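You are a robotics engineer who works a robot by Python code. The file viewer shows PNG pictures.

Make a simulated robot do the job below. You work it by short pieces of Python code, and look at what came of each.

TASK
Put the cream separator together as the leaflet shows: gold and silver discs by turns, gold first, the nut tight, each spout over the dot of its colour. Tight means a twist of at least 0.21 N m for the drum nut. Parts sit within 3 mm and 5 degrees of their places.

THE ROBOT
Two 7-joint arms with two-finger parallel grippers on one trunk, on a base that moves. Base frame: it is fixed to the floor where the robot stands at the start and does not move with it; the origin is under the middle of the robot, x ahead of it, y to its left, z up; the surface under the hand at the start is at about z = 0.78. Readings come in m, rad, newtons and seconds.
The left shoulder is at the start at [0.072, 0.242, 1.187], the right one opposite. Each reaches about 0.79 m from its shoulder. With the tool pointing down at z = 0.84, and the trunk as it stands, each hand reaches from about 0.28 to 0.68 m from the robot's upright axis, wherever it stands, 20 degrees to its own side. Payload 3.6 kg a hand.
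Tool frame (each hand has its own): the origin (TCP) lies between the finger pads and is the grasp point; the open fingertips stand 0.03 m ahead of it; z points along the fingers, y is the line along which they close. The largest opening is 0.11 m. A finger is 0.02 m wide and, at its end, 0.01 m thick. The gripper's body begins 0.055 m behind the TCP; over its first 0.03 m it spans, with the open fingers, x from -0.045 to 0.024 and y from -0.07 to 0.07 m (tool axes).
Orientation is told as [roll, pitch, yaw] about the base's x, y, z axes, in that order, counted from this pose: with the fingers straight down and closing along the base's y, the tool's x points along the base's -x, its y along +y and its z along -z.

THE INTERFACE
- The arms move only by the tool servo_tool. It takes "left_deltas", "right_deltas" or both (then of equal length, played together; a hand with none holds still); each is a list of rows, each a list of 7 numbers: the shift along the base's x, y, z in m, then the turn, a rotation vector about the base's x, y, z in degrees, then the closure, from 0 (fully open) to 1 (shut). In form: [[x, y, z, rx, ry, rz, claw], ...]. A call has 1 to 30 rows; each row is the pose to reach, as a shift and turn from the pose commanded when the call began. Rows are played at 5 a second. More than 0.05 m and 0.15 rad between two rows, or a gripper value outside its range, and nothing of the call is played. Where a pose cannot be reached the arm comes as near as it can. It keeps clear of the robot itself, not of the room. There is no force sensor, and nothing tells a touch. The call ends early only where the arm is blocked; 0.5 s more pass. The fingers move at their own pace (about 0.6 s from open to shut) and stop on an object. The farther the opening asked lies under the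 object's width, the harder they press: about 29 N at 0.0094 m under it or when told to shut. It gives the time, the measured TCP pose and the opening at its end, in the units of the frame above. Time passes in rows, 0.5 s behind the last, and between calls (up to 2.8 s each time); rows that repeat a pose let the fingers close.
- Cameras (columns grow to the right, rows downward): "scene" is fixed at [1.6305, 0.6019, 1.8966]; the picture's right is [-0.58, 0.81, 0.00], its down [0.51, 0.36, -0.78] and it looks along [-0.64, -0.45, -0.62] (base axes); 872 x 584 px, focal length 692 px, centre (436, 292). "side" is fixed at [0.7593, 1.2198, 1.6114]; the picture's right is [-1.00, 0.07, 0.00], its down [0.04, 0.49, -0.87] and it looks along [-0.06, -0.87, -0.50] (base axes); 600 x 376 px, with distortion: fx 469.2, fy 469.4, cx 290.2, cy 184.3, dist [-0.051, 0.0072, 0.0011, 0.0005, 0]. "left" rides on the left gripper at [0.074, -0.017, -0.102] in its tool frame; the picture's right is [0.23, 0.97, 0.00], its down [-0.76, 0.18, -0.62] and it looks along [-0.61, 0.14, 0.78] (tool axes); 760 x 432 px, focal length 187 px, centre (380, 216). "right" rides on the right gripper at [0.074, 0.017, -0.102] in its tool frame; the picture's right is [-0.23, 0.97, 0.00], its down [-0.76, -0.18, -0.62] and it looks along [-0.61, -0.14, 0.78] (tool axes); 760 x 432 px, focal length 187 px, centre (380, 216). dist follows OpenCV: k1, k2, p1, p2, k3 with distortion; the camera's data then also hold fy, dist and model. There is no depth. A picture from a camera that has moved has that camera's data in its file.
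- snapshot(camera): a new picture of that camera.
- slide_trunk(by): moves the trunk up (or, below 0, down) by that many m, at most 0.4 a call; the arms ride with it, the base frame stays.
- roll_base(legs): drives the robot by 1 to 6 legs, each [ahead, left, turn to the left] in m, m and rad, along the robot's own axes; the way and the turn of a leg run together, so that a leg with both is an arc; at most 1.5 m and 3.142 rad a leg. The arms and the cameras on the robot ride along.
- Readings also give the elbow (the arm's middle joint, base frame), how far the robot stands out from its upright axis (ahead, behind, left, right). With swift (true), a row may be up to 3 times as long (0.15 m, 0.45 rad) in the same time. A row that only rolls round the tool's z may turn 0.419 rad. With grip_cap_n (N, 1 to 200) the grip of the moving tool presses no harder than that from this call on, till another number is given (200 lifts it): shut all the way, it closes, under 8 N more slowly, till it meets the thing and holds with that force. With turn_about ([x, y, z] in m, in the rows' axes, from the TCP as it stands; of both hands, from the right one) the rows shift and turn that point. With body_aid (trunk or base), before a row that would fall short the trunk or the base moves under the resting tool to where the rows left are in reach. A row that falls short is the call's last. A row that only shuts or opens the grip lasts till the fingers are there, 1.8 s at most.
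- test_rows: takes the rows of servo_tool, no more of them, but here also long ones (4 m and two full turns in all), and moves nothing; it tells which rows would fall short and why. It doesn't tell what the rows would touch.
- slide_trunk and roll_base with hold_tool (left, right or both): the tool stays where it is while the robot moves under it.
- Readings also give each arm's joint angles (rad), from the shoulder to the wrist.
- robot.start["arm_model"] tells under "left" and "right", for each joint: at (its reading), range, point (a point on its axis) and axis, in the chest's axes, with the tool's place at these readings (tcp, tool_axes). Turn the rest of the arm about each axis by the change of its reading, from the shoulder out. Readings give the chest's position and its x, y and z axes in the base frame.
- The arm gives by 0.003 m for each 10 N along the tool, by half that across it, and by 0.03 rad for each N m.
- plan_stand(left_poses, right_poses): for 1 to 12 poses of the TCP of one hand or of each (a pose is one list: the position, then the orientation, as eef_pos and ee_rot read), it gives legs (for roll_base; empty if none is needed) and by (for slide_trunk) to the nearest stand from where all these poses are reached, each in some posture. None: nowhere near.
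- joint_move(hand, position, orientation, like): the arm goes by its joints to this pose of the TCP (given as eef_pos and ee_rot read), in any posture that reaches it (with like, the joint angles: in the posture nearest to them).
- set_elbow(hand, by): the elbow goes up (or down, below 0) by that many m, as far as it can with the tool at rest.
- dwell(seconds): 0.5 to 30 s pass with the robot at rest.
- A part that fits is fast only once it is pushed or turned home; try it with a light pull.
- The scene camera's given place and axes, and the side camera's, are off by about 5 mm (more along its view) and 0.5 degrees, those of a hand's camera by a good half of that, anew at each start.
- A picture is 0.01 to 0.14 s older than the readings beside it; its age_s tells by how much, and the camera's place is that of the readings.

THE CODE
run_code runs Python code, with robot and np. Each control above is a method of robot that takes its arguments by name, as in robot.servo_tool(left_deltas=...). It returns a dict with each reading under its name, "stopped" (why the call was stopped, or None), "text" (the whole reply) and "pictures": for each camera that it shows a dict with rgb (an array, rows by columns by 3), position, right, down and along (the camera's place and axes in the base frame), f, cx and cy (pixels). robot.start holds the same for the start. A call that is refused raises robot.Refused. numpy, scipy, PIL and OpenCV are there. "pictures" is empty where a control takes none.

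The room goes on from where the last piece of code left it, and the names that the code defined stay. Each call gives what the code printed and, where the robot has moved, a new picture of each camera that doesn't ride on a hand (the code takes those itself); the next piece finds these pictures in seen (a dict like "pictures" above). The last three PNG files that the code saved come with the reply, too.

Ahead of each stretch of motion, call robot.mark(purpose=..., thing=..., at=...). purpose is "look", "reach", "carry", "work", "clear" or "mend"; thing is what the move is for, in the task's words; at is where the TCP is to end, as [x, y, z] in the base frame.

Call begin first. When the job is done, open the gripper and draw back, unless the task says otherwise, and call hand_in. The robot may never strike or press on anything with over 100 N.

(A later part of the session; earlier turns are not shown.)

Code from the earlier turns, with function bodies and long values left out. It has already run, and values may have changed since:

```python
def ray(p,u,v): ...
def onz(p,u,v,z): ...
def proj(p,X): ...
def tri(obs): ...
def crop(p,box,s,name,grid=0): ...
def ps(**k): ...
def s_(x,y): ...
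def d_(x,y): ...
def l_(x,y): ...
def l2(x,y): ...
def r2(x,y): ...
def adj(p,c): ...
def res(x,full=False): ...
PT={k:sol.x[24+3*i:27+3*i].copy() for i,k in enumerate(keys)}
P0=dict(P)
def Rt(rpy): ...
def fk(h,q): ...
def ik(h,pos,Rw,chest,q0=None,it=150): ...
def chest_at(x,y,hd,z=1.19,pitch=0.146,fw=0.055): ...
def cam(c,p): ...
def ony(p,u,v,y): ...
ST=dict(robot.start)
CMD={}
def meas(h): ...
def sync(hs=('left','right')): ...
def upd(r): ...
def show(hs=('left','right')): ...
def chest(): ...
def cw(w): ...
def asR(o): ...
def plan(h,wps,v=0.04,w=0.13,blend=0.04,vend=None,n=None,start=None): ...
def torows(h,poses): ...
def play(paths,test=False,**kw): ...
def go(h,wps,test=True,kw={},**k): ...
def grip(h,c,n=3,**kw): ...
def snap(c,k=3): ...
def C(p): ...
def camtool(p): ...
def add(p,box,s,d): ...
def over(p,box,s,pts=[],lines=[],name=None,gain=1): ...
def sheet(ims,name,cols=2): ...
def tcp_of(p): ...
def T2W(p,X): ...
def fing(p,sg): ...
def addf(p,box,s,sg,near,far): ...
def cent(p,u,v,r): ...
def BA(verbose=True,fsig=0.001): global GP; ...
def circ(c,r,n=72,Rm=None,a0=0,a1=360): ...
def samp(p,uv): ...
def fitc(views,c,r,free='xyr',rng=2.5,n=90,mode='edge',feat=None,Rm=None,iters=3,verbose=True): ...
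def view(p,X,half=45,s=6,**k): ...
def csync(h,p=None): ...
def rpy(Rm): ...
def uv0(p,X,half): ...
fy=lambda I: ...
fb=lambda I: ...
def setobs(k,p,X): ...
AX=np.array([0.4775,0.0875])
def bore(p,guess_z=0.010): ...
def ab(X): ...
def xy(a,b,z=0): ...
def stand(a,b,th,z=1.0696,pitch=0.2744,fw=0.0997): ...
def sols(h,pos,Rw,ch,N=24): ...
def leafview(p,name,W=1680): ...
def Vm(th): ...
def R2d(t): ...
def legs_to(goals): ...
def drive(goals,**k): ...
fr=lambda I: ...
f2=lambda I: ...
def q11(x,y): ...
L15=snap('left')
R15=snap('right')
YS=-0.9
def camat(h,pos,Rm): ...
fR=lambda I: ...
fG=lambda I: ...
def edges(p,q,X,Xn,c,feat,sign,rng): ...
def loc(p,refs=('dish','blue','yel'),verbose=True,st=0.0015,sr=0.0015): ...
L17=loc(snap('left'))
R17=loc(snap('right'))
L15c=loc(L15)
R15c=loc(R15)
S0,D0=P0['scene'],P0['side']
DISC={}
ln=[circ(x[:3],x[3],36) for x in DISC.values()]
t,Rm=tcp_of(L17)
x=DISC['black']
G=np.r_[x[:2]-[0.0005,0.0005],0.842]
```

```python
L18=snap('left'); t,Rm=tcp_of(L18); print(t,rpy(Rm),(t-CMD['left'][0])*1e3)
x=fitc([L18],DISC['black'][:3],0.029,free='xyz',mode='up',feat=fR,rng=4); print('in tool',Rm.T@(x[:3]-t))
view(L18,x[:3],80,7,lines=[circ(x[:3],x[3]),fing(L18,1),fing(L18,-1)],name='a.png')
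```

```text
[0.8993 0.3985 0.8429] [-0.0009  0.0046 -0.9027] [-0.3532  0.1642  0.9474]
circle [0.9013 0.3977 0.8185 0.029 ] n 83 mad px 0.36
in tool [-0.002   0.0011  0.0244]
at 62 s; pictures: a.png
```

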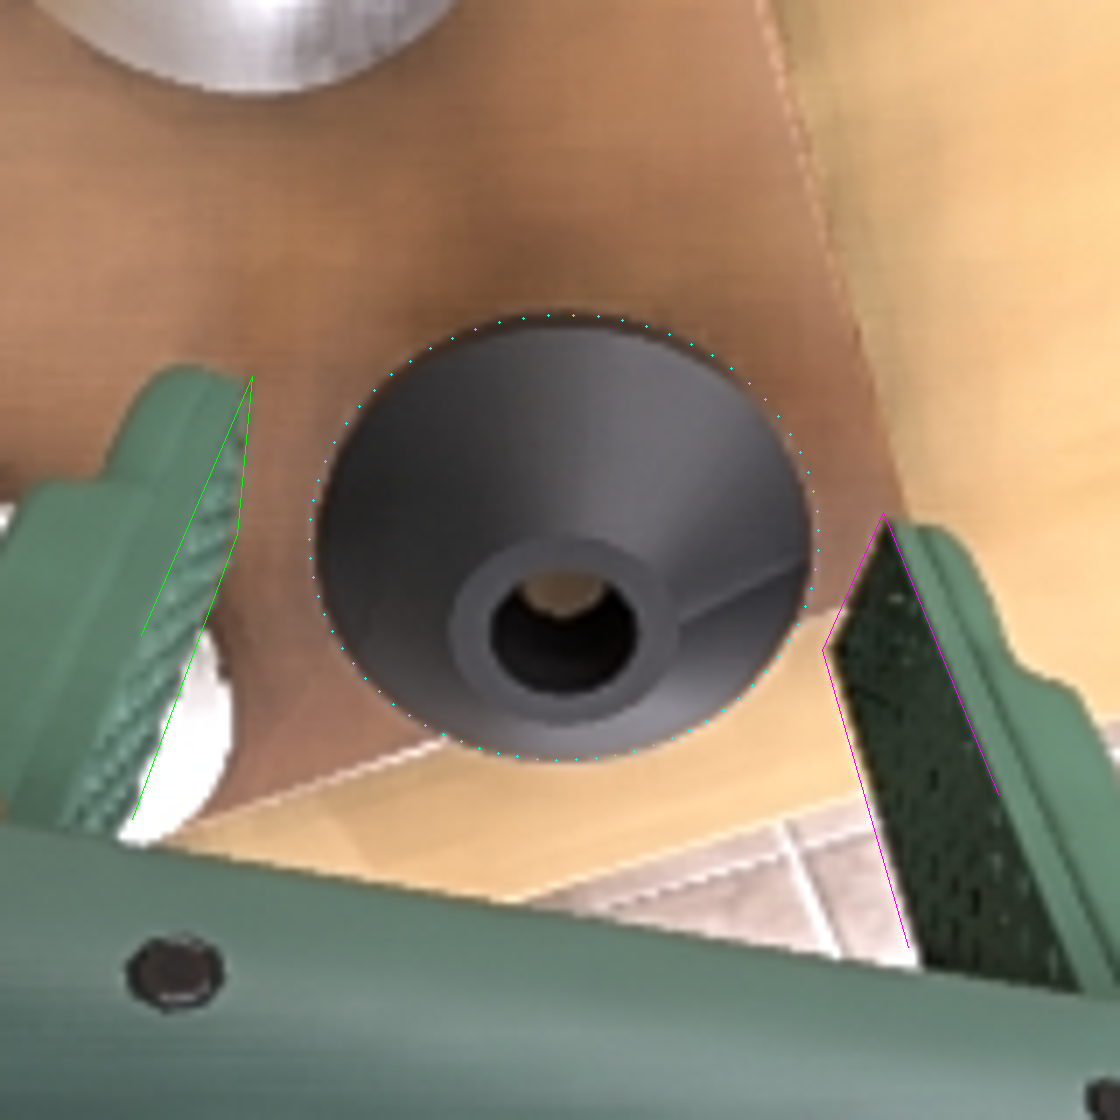

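```python
p=CMD['left'][0]+[0.0014,-0.0003,0]
play({'left':[(p,CMD['left'][1],cw(0.063)),(p,CMD['left'][1],cw(0.0525)),(p,CMD['left'][1],cw(0.0525))]}); show(['left'])
q=snap('left'); t,Rm=tcp_of(q)
x=fitc([q],t+[0,0,-0.0245],0.029,free='xyz',mode='up',feat=fR,rng=4); off=Rm.T@(x[:3]-t); print('in tool',off)
assert 0.054<ST['left_width']<0.060 and np.abs(off[:2]).max()<0.003
T=np.r_[AX,0]-(Rt([0,0,YS])@off)*[1,1,0]
robot.mark(purpose='carry',thing='black cone',at=[*T[:2],0.9355])
go('left',[([*p[:2],0.92],),([0.70,0.28,1.02],),([*T[:2],1.045],),([*T[:2],0.995],)],blend=0.03,v=0.04); show(['left'])
```

```text
left [0.9006, 0.3977, 0.8412] [-0.001, -0.003, -0.903] w 0.055 err mm [-0.5 -0.3 -0.8] q [1.939, 0.901, -1.847, 1.164, 2.217, -1.682, 0.45]
circle [0.9009 0.3971 0.8183 0.029 ] n 77 mad px 0.26
in tool [-0.0003  0.0006  0.0242]
left [0.4764, 0.088, 0.9949] [-0.001, -0.003, -0.903] w 0.055 err mm [-0.4  0.6 -0.1] q [2.403, -0.002, -1.806, 1.578, 2.628, -1.634, 1.639]
at 66 s; pictures: scene, side
```

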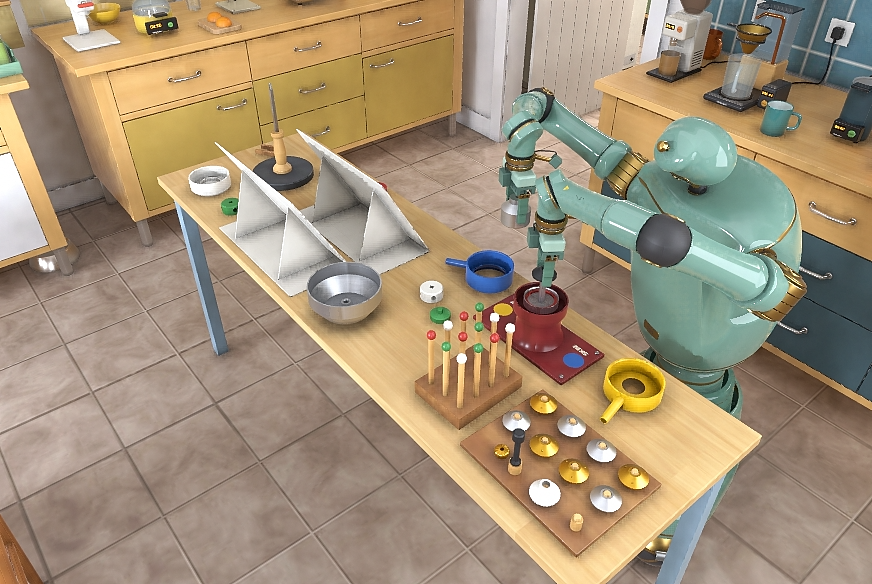

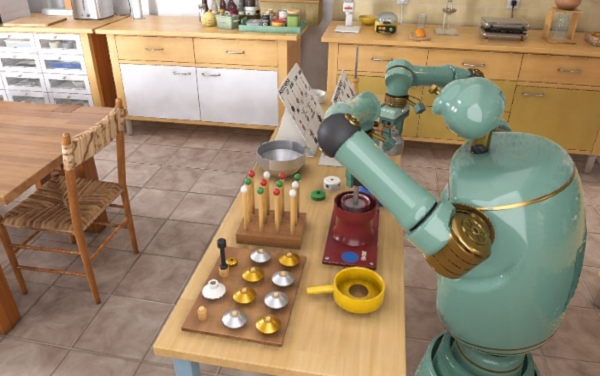

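```python
l=loc(snap('left'));r_=loc(snap('right')); t,Rm=tcp_of(l); print(t,rpy(Rm),(t-CMD['left'][0])*1e3)
xh=fitc([l],t+[0,0,-0.011],0.008,free='xyr',mode='up',feat=fG,rng=4)
xh=fitc([l,r_],xh[:3],xh[3],free='xyzr',mode='up',feat=fG,rng=3)
ln=[circ(xh[:3],xh[3],30),circ(xh[:3]-[0,0,.0135],.029),circ(PT['spindle top'],.003,16)]
sheet([view(l,xh[:3]-[0,0,.01],60,7,lines=ln,gain=1.4),view(r_,xh[:3]-[0,0,.01],84,5,lines=ln,gain=1.4)],'a.png')
```

```text
loc left [-0.0005  0.001   0.    ] [-0.0025  0.0003  0.0007] [(60, 0.07), (66, 0.06), (47, 0.07)]
loc right [-0.0021 -0.0012 -0.0006] [-0.0001  0.0032  0.0008] [(79, 0.18), (7, 0.39), (66, 0.1)]
[0.4763 0.0875 0.9952] [ 0.0012 -0.0051 -0.9018] [-0.5647  0.1428  0.2458]
circle [0.4777 0.0868 0.9842 0.0079] n 90 mad px 0.11
circle [0.4777 0.0868 0.9842 0.008 ] n 110 mad px 0.13
at 66 s; pictures: a.png
```

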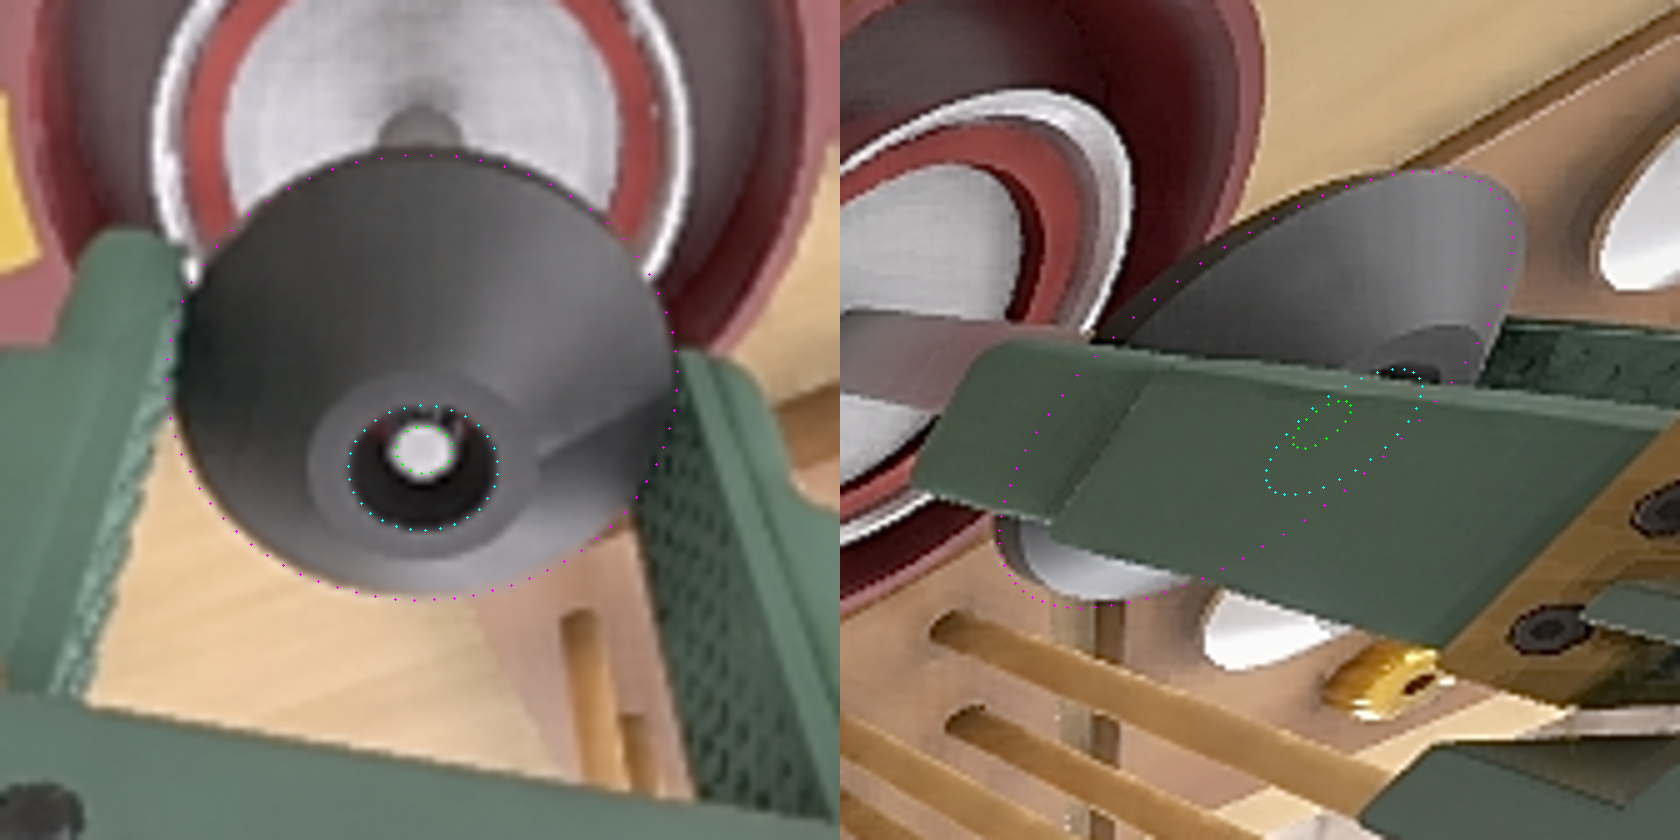

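```python
def holeuv(p,dz,r,feat,mode='up'):
    t,Rm=tcp_of(p); x=fitc([p],t+[0,0,dz],r,free='xy',mode=mode,feat=feat,rng=3,verbose=False); return proj(C(p),x[:3])[0]
u0=holeuv(l,-0.0245,0.029,fR)
p=CMD['left'][0]+[-0.0001,0.0004,0]; p[2]+=0.9362-0.9952
go('left',[(p,)],v=0.015); show(['left'])
q=snap('left',1); u1=holeuv(q,-0.0245,0.029,fR); print(u0,u1)
view(q,[*AX,.92],60,7,name='a.png')
if np.linalg.norm(u1-u0)<1.2:
    robot.mark(purpose='clear',thing='black cone',at=[*AX,1.02]); grip('left',cw(0.068),n=2)
```

```text
left [0.4767, 0.0866, 0.9358] [-0.001, -0.005, -0.903] w 0.0551 err mm [-0.  -1.2 -0.2] q [2.3, -0.012, -1.861, 1.637, 2.466, -1.513, 1.651]
[381.7077 189.1434] [381.9655 189.0974]
at 69 s; pictures: scene, side, a.png
```

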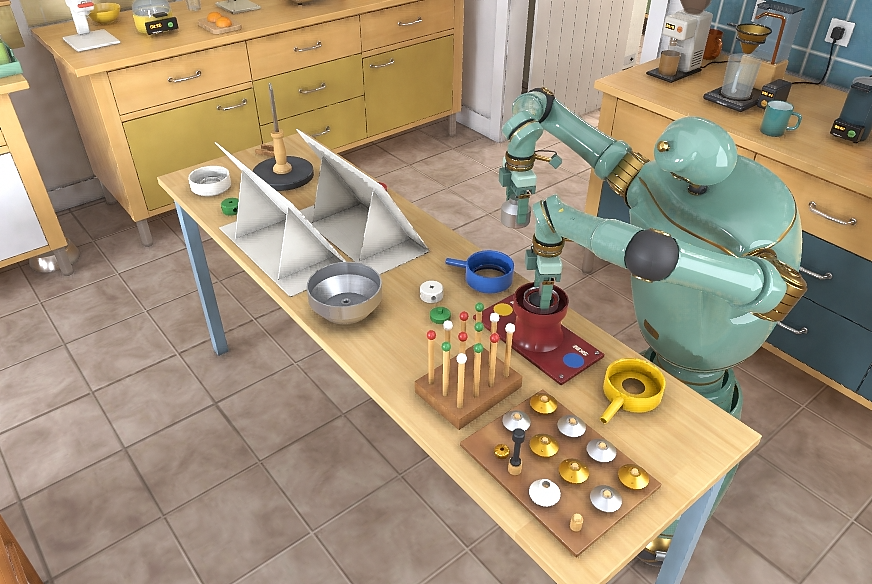

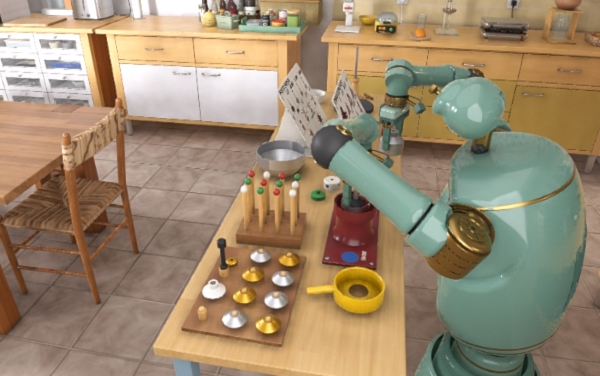

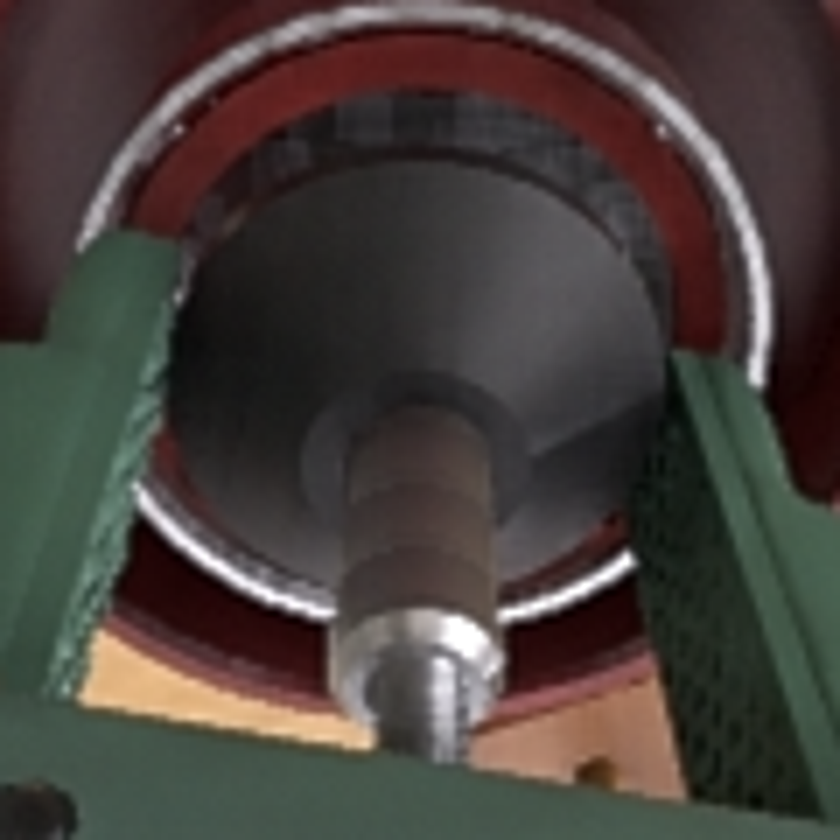

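```python
l=loc(snap('left'));r_=loc(snap('right')); t,Rm=tcp_of(l); print(t,rpy(Rm),(t-CMD['left'][0])*1e3,ST['left_width'])
x=fitc([l,r_],[*AX,0.8985],0.029,free='xyz',mode='up',feat=fR,rng=3)
ln=[circ(x[:3],x[3]),circ([*AX,0.9125],.0125,30)]
sheet([view(l,[*AX,.905],60,7,lines=ln,gain=1.4),view(r_,[*AX,.905],70,6,lines=ln,gain=1.4)],'a.png')
```

```text
loc left [-0.0014  0.0012 -0.0004] [-0.0009  0.0009  0.0019] [(64, 0.12), (66, 0.07), (31, 0.08)]
loc right [-0.0017 -0.001  -0.0006] [0.0001 0.0024 0.0012] [(68, 0.13), (6, 0.31), (66, 0.08)]
[0.476  0.0876 0.9364] [ 0.0003 -0.0046 -0.9029] [-0.7467 -0.1915  0.4366] 0.0679
circle [0.4782 0.0875 0.8966 0.029 ] n 105 mad px 0.37
at 69 s; pictures: a.png
```

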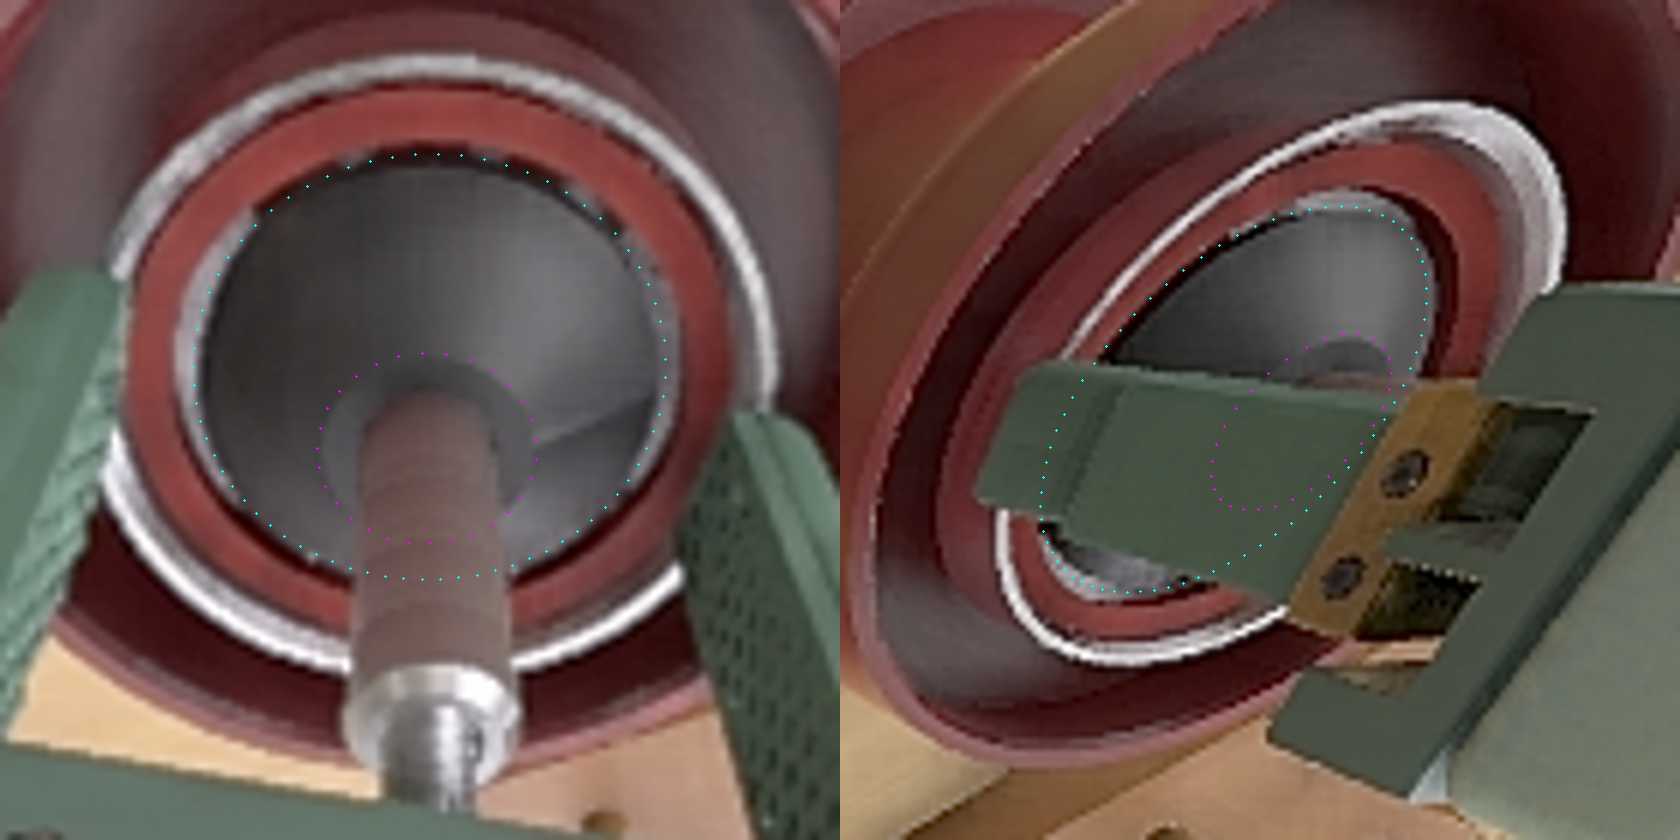

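```python
FEAT={'g':lambda I:I[...,1]-I[...,2],'s':lambda I:I[...,2],'w':lambda I:I[...,2]}
NAME={'g':'gold disc','s':'silver disc','w':'white top disc'}
def reach_disc(k,yaw):
    G=np.r_[DISC[k][:2]+[0.0005,-0.0008],0.8298]
    robot.mark(purpose='reach',thing=NAME[k[0]],at=G.tolist())
    p=CMD['left'][0]; mid=np.array([0.60,0.21,1.015]) if G[1]<0.25 else np.array([0.62,0.24,1.015])
    go('left',[([*p[:2],1.03],YS),(mid,(YS+yaw)/2,cw(0.074)),([*G[:2],0.93],yaw),(G,yaw,cw(0.070))],blend=0.04,v=0.045)
def disc_in_tool(k,q,dz=0.0255,rng=4):
    t,Rm=tcp_of(q); x=fitc([q],t+[0,0,-dz],0.029,free='xyz',mode='down',feat=FEAT[k[0]],rng=rng,verbose=False)
    x=fitc([q],x[:3],0.029,free='xyz',mode='down',feat=FEAT[k[0]],rng=2); return x,Rm.T@(x[:3]-t),x[:3]-t
reach_disc('g1',-0.9); show(['left'])
q=snap('left'); x,off,d=disc_in_tool('g1',q); print(off,d)
view(q,x[:3],70,7,lines=[circ(x[:3],x[3])],name='a.png')
```

```text
left [0.679, 0.2133, 0.8278] [0.003, -0.001, -0.9] w 0.0703 err mm [-0.6  0.2 -2. ] q [2.023, 0.562, -1.957, 1.728, 2.114, -1.504, 1.26]
circle [0.6785 0.2128 0.8075 0.029 ] n 90 mad px 0.14
[ 0.0011 -0.0009  0.0234] [-0.0013  0.0003 -0.0234]
at 71 s; pictures: scene, side, a.png
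```

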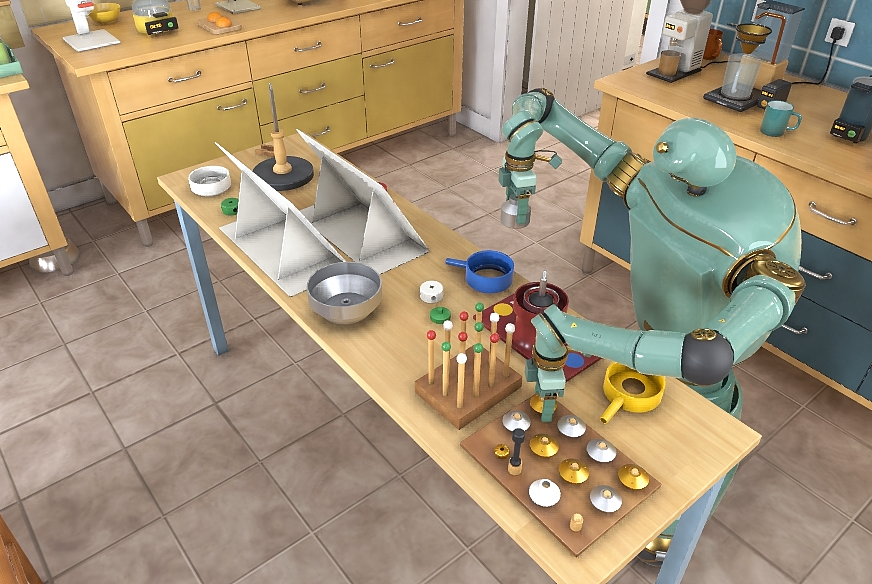

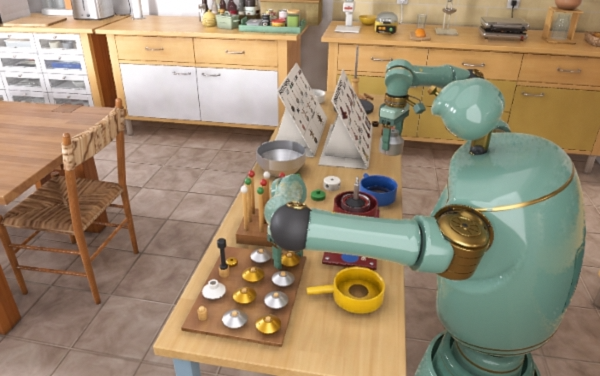

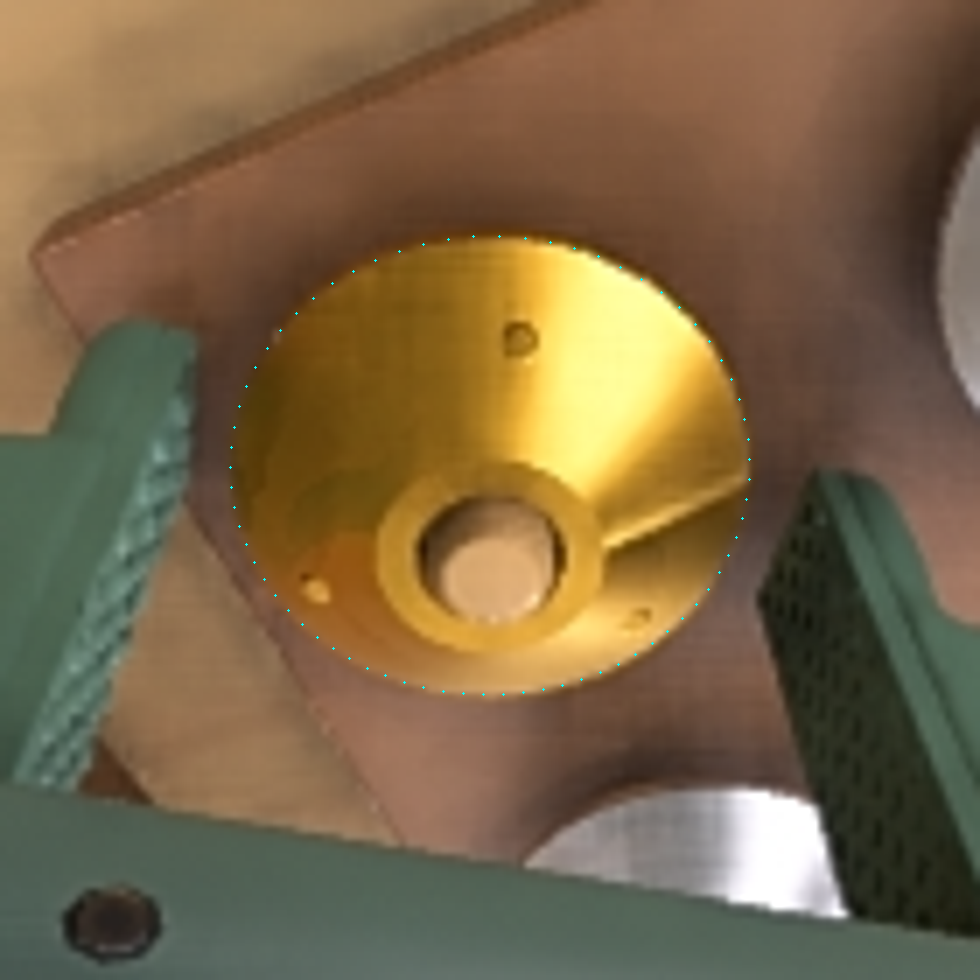

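```python
def close_disc(k,d,w=0.0535):
    p=CMD['left'][0]+np.r_[d[:2]*0.8,0]; Rm=CMD['left'][1]
    play({'left':[(p,Rm,cw(0.063)),(p,Rm,cw(w)),(p,Rm,cw(w))]})
    q=snap('left'); x,off,d=disc_in_tool(k,q); print('held',off,ST['left_width'])
    assert 0.054<ST['left_width']<0.060 and np.abs(off[:2]).max()<0.003 and 0.019<off[2]<0.029
    return off
BIAS=np.array([0.0005,0.0,0.0])
def carry_disc(k,off,zend=0.992):
    T=np.r_[AX,0]-(Rt([0,0,YS])@off)*[1,1,0]+BIAS; p=CMD['left'][0]
    robot.mark(purpose='carry',thing=NAME[k[0]],at=[*T[:2],0.936])
    mid=np.array([0.60,0.21,1.03]) if p[1]<0.25 else np.array([0.63,0.24,1.03])
    go('left',[([*p[:2],0.94],),(mid,YS),([*T[:2],1.045],YS),([*T[:2],zend],YS)],blend=0.03,v=0.04)
off=close_disc('g1',d); carry_disc('g1',off); show(['left'])
```

```text
circle [0.679  0.2129 0.8075 0.029 ] n 90 mad px 0.23
held [0.0005 0.0003 0.0236] 0.0573
left [0.4789, 0.0868, 0.9912] [0.001, -0.003, -0.899] w 0.0573 err mm [ 0.8 -0.1 -0.8] q [2.417, -0.003, -1.822, 1.576, 2.637, -1.618, 1.627]
at 76 s; pictures: scene, side
```

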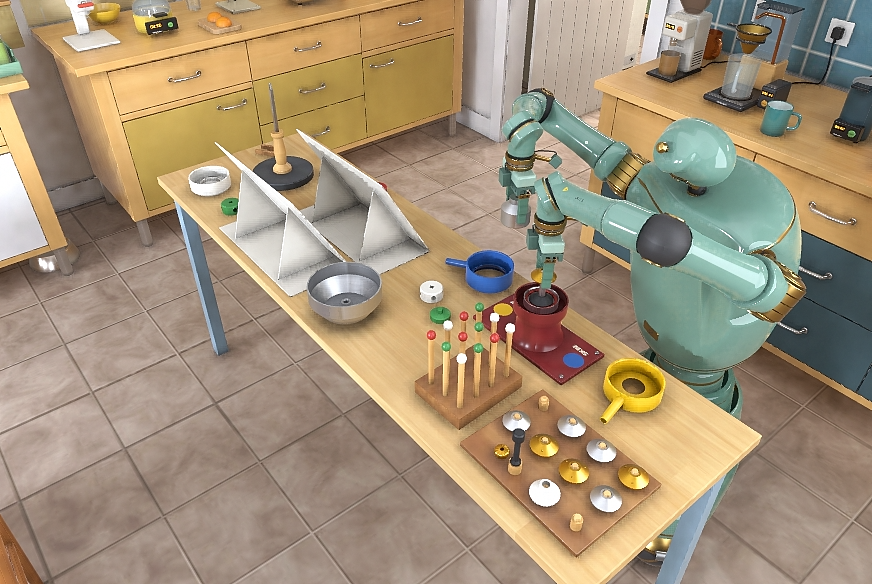

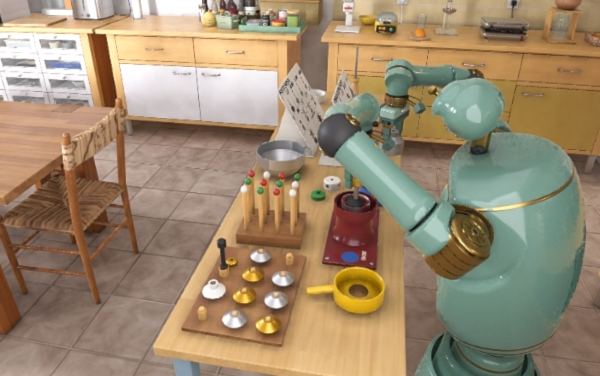

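```python
def check_disc(k,off,pic=True):
    l=loc(snap('left'));r_=loc(snap('right')); t,Rm=tcp_of(l); print('tcp',t,rpy(Rm),(t-CMD['left'][0])*1e3)
    c=t+Rm@off; print('predicted',c)
    x=fitc([l,r_],c,0.029,free='xyzr',mode='down',feat=FEAT[k[0]],rng=2.5)
    if pic:
        ln=[circ(c,.029),circ(x[:3],x[3]),circ(PT['spindle top'],.003,16)]
        sheet([view(l,c,60,7,lines=ln),view(r_,c,84,5,lines=ln)],'a.png')
    return l,t,c,x
l,t,c,x=check_disc('g1',off)
```

```text
loc left [-0.0007  0.0005 -0.0011] [-0.0002  0.0009  0.0016] [(66, 0.08), (66, 0.06), (46, 0.06)]
loc right [-0.0018 -0.0012 -0.0006] [0.0001 0.0026 0.0012] [(78, 0.13), (6, 0.3), (66, 0.08)]
tcp [0.4784 0.0869 0.9923] [ 0.0016 -0.0029 -0.8976] [0.3253 0.0174 0.3425]
predicted [0.4784 0.0875 0.9688]
circle [0.4792 0.0871 0.9673 0.0293] n 124 mad px 0.25
at 76 s; pictures: a.png
```

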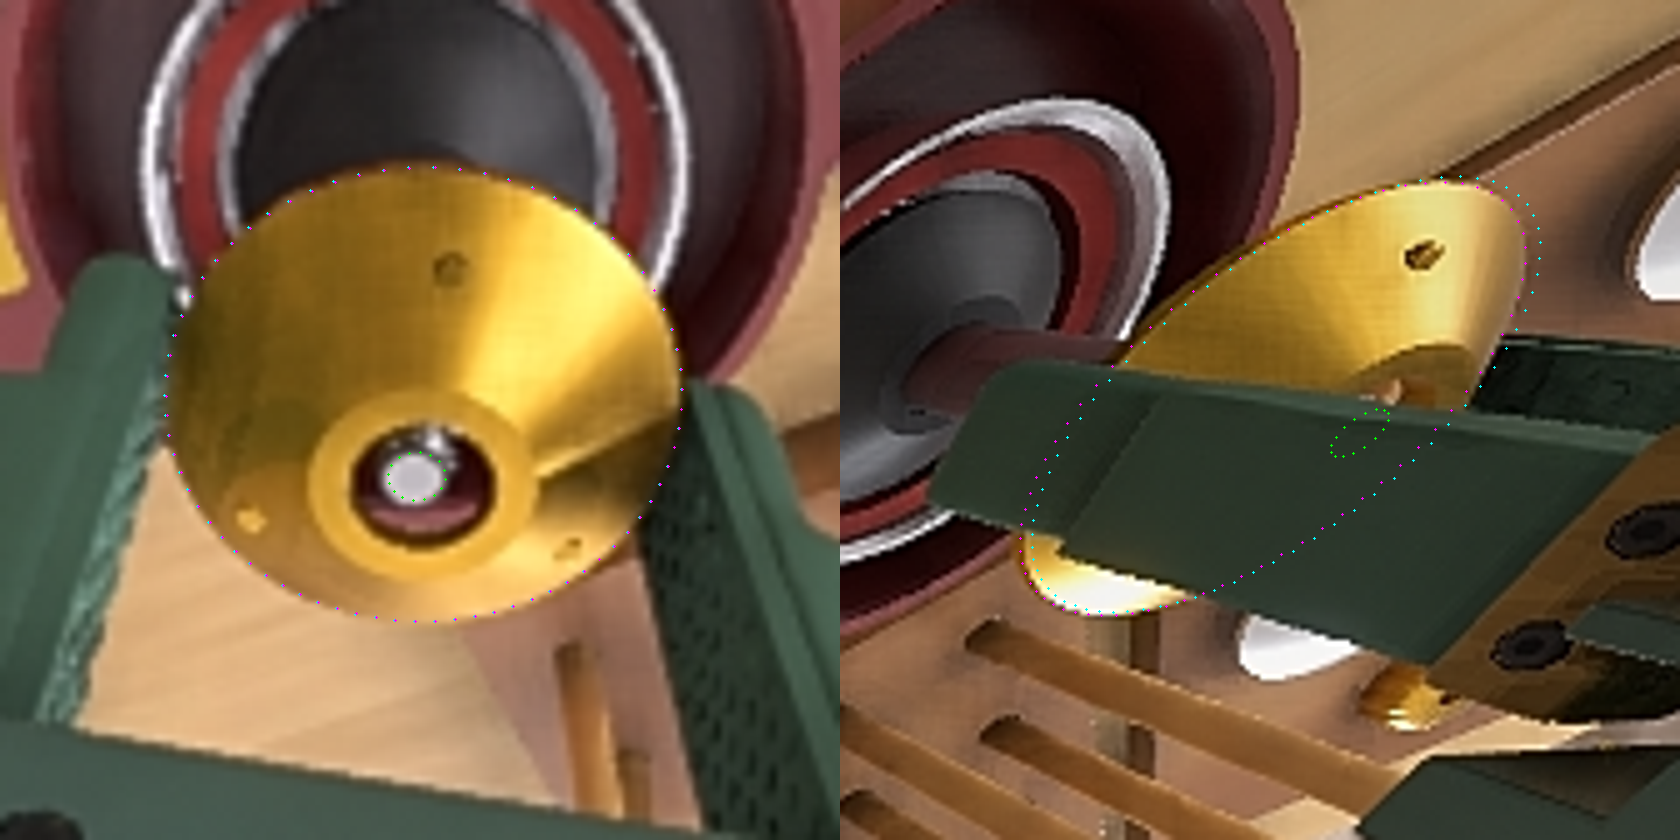

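```python
def lower_disc(k,t,c,l,tipz):
    u0=holeuv(l,-0.024,0.029,FEAT[k[0]],'down')
    p=CMD['left'][0]+np.r_[AX-c[:2],0]; p2=p.copy(); p2[2]+=tipz+0.03-t[2]
    go('left',[(p+[0,0,-0.006],),(p2,)],v=0.016,blend=0.004)
    q=snap('left',1); u1=holeuv(q,-0.024,0.029,FEAT[k[0]],'down'); print(u0,u1,'err',(meas('left')[0]-CMD['left'][0])*1e3,ST['left_width'])
    if np.linalg.norm(u1-u0)>1.3 or (meas('left')[0]-CMD['left'][0])[2]>0.003:
        view(q,[*AX,.93],60,7,name='a.png'); raise RuntimeError('disc moved in the grip')
    robot.mark(purpose='clear',thing=NAME[k[0]],at=[*AX,1.02]); grip('left',cw(0.069),n=2)
lower_disc('g1',t,(c+x[:3])/2,l,0.906)
```

```text
[381.6152 188.3057] [381.3913 188.2886] err [-0.2852 -0.6022 -0.7575] 0.0573
at 79 s; pictures: scene, side
```

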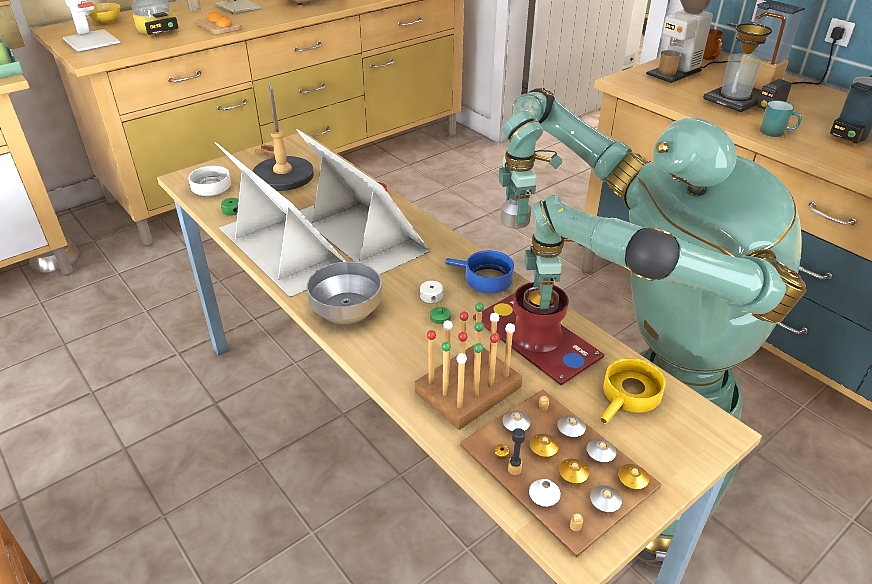

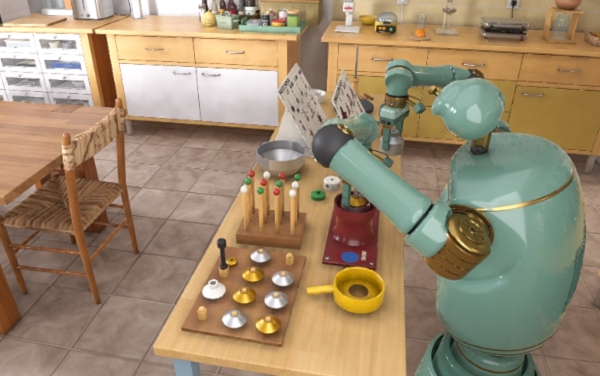

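```python
def seated(k,z0,name='a.png'):
    l=loc(snap('left'));r_=loc(snap('right')); t,Rm=tcp_of(l); print('tcp',t,rpy(Rm),(t-CMD['left'][0])*1e3)
    x=fitc([l,r_],[*AX,z0],0.0292,free='xyz',mode='down',feat=FEAT[k[0]],rng=3.5)
    ln=[circ(x[:3],x[3],36)]
    sheet([view(l,[*AX,z0+.005],60,6,lines=ln),view(r_,[*AX,z0+.005],72,5,lines=ln)],name); return x
x=seated('g1',0.902)
```

```text
loc left [-0.0007  0.0023 -0.0015] [-0.0019 -0.0001  0.001 ] [(64, 0.13), (66, 0.06), (32, 0.06)]
loc right [-0.0017 -0.001  -0.0004] [0.0005 0.002  0.0013] [(71, 0.2), (6, 0.11), (66, 0.08)]
tcp [0.4773 0.0872 0.9364] [ 0.0003 -0.0034 -0.8987] [0.4712 0.0875 0.7105]
circle [0.4771 0.0872 0.9029 0.0292] n 138 mad px 0.25
at 79 s; pictures: a.png
```

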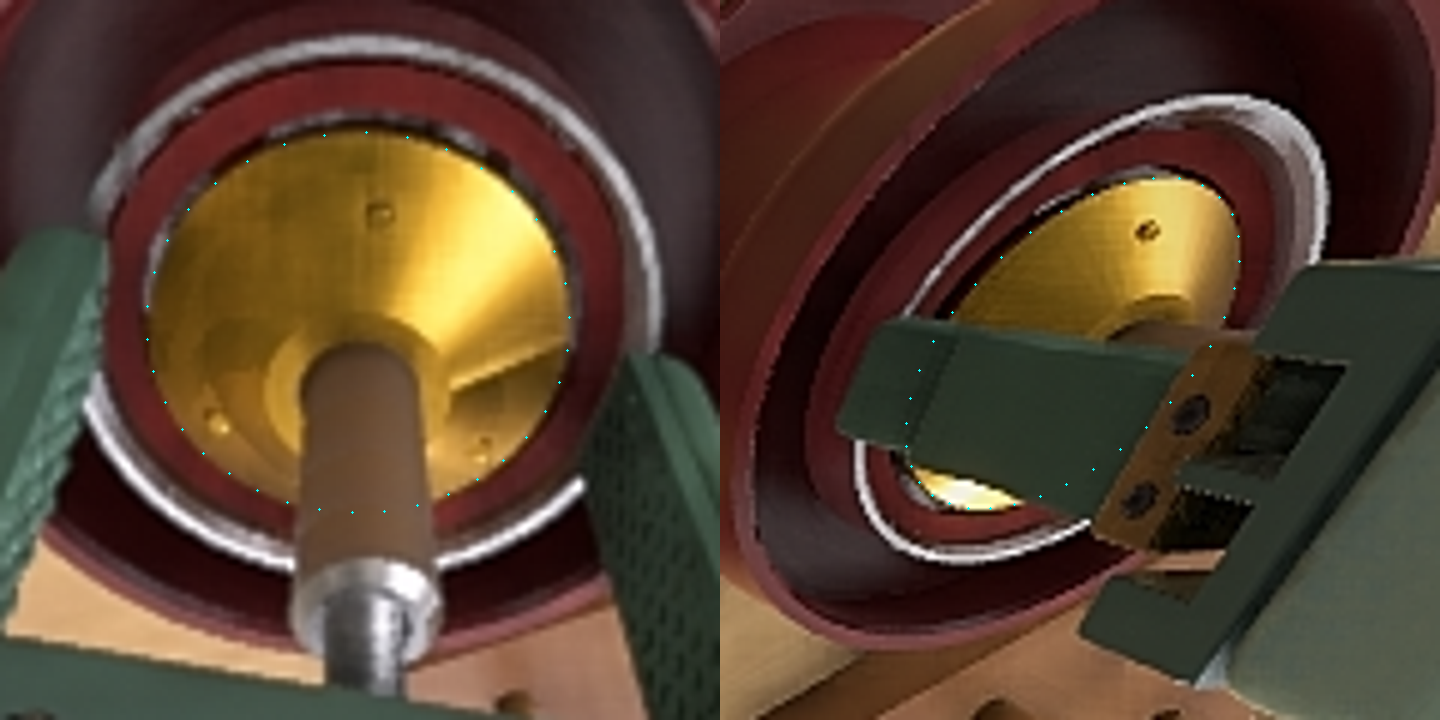

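```python
BIAS=np.array([-0.0004,0.0001,0])
def fetch(k,yaw):
    reach_disc(k,yaw); q=snap('left'); x,off,d=disc_in_tool(k,q); print('open',off)
    assert np.abs(off[:2]).max()<0.004 and 0.019<off[2]<0.028
    return close_disc(k,d)
off=fetch('s2',-0.9); carry_disc('s2',off)
```

```text
circle [0.7007 0.2889 0.808  0.029 ] n 82 mad px 0.13
open [ 0.0013 -0.001   0.023 ]
circle [0.7    0.2905 0.8071 0.029 ] n 78 mad px 0.13
held [0.0011 0.0002 0.0228] 0.0572
at 85 s; pictures: scene, side
```

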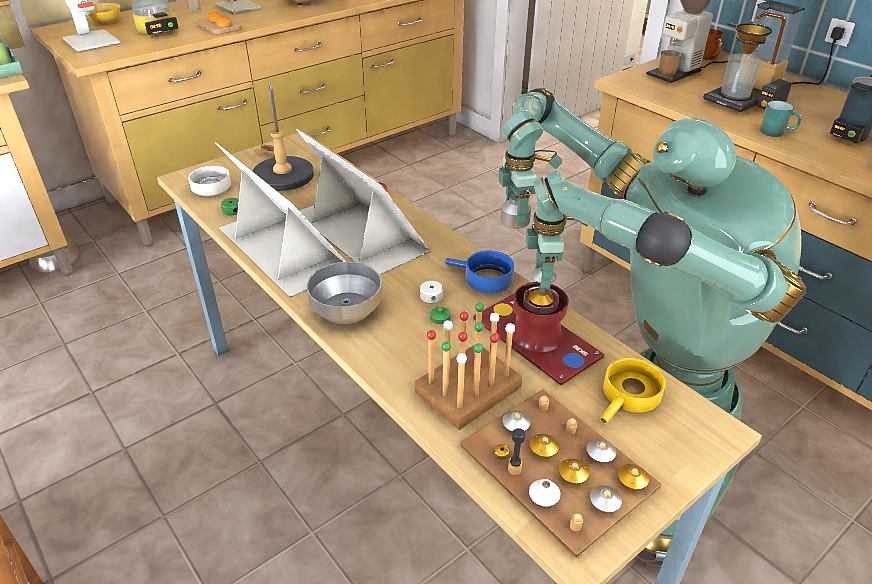

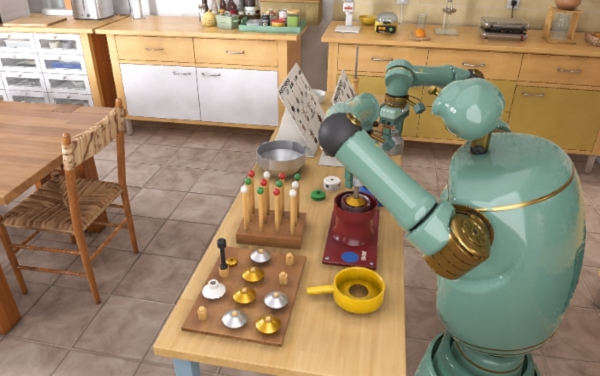

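```python
l,t,c,x=check_disc('s2',off)
```

```text
loc left [-0.0018  0.0004  0.    ] [ 0.0004 -0.0008  0.0007] [(63, 0.08), (66, 0.06), (46, 0.07)]
loc right [-0.0019 -0.0012 -0.0004] [0.0002 0.0026 0.0012] [(78, 0.16), (6, 0.19), (66, 0.09)]
tcp [0.478  0.0855 0.9916] [ 0.0018 -0.0023 -0.9016] [ 0.3859 -1.1509 -0.3549]
predicted [0.4776 0.0864 0.9689]
circle [0.4782 0.086  0.9677 0.0293] n 124 mad px 0.13
at 85 s; pictures: a.png
```

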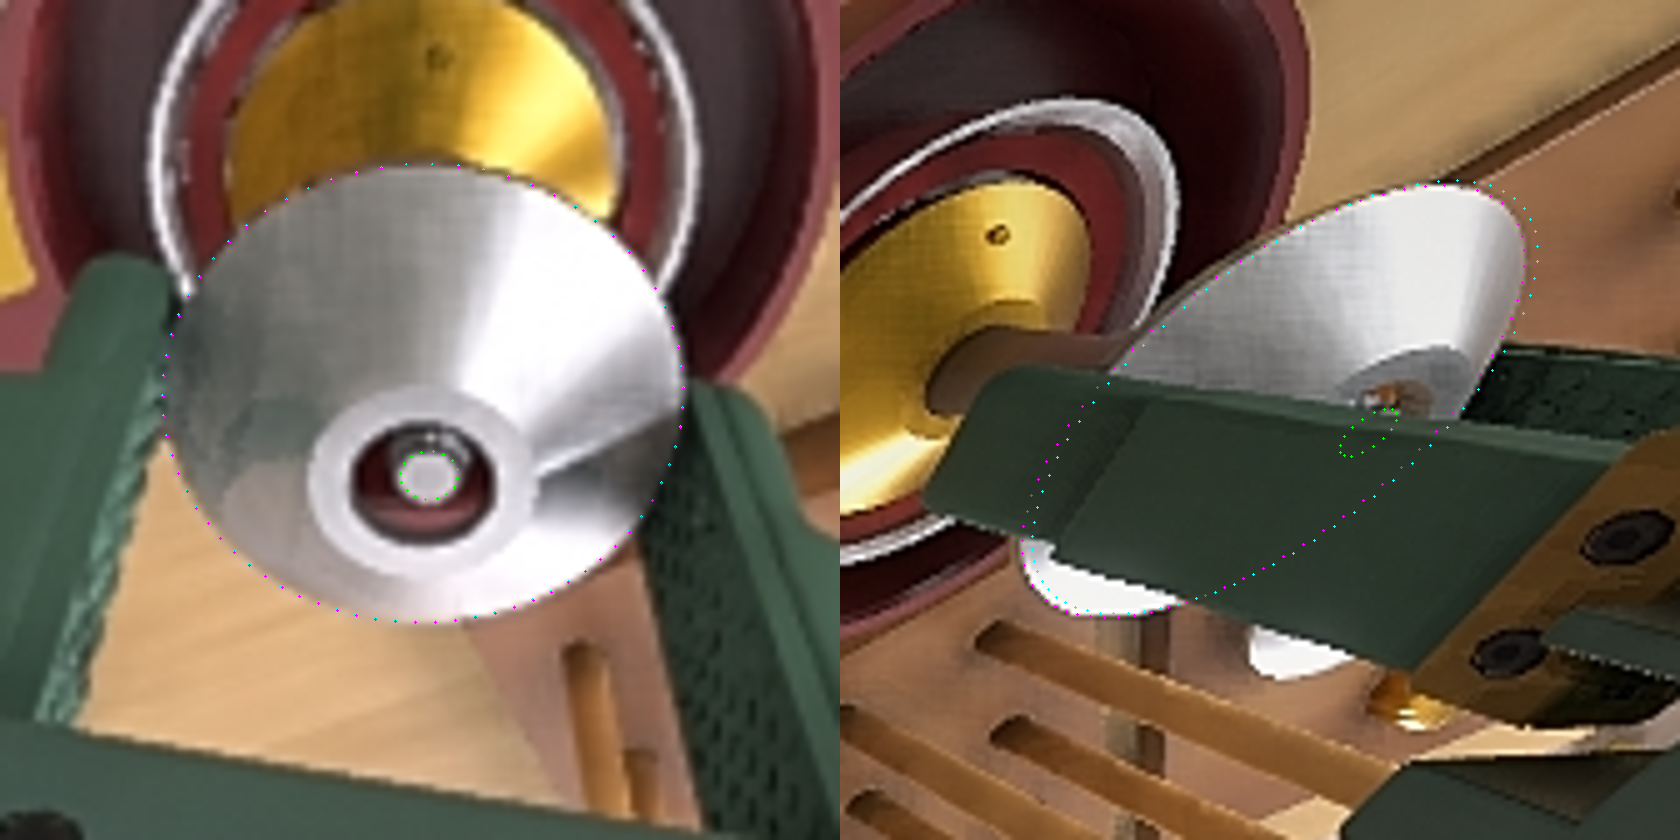

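```python
def disc_in_tool(k,q,dz=0.0245,rng=4):
    t,Rm=tcp_of(q); x=fitc([q],t+[0,0,-dz],0.0293,free='xyz',mode='down',feat=FEAT[k[0]],rng=rng,verbose=False)
    x=fitc([q],x[:3],0.0293,free='xyz',mode='down',feat=FEAT[k[0]],rng=2); return x,Rm.T@(x[:3]-t),x[:3]-t
lower_disc('s2',t,x[:3],l,0.906)
```

```text
[381.7781 188.2557] [381.6182 188.2654] err [ 0.7643 -0.9482 -0.3549] 0.0572
at 88 s; pictures: scene, side
```

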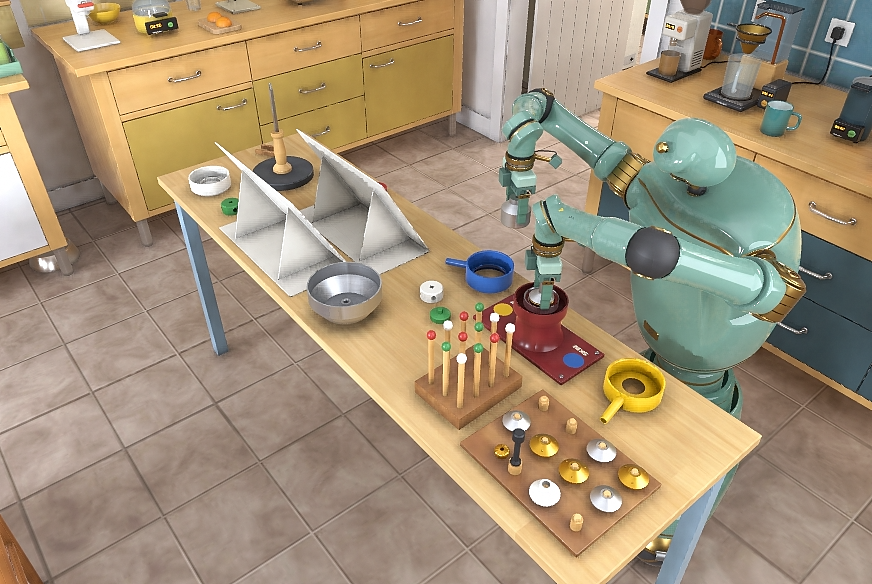

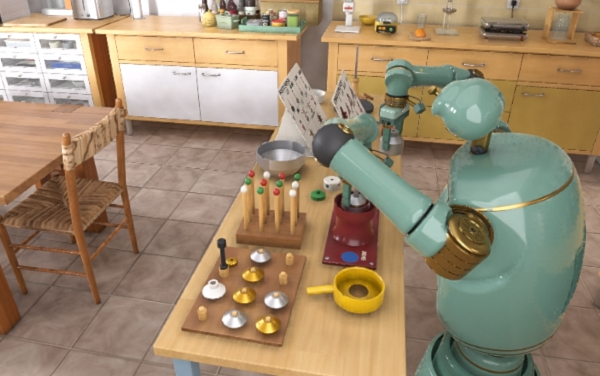

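```python
x=seated('s2',0.9065)
```

```text
loc left [-0.0002  0.0005 -0.001 ] [0.0005 0.0008 0.0003] [(65, 0.16), (66, 0.06), (31, 0.08)]
loc right [-0.0015 -0.0012 -0.0007] [0.0006 0.0022 0.0017] [(66, 0.19), (6, 0.24), (66, 0.08)]
tcp [0.4767 0.0876 0.9365] [ 0.0015 -0.0011 -0.9003] [-0.2352 -0.5694  0.1737]
circle [0.4771 0.0872 0.9072 0.0292] n 131 mad px 0.13
at 88 s; pictures: a.png
```

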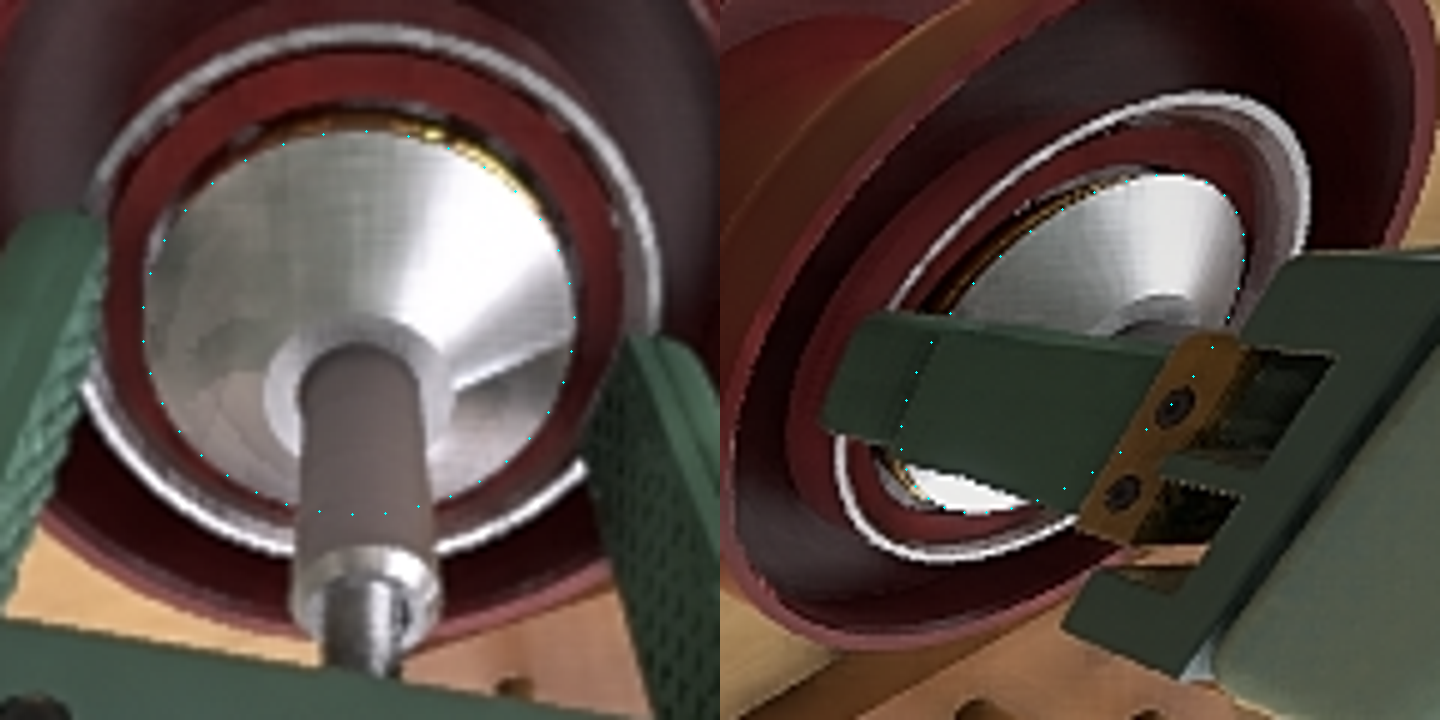

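```python
BIAS=np.array([-0.0004,0.0006,0]); top=x[2]; k='g2'
off=fetch(k,-0.5); carry_disc(k,off)
```

```text
circle [0.779  0.2665 0.805  0.0293] n 90 mad px 0.13
open [-0.0002 -0.0001  0.0246]
circle [0.7789 0.2662 0.8055 0.0293] n 87 mad px 0.13
held [0.0004 0.0004 0.0249] 0.0559
at 95 s; pictures: scene, side
```

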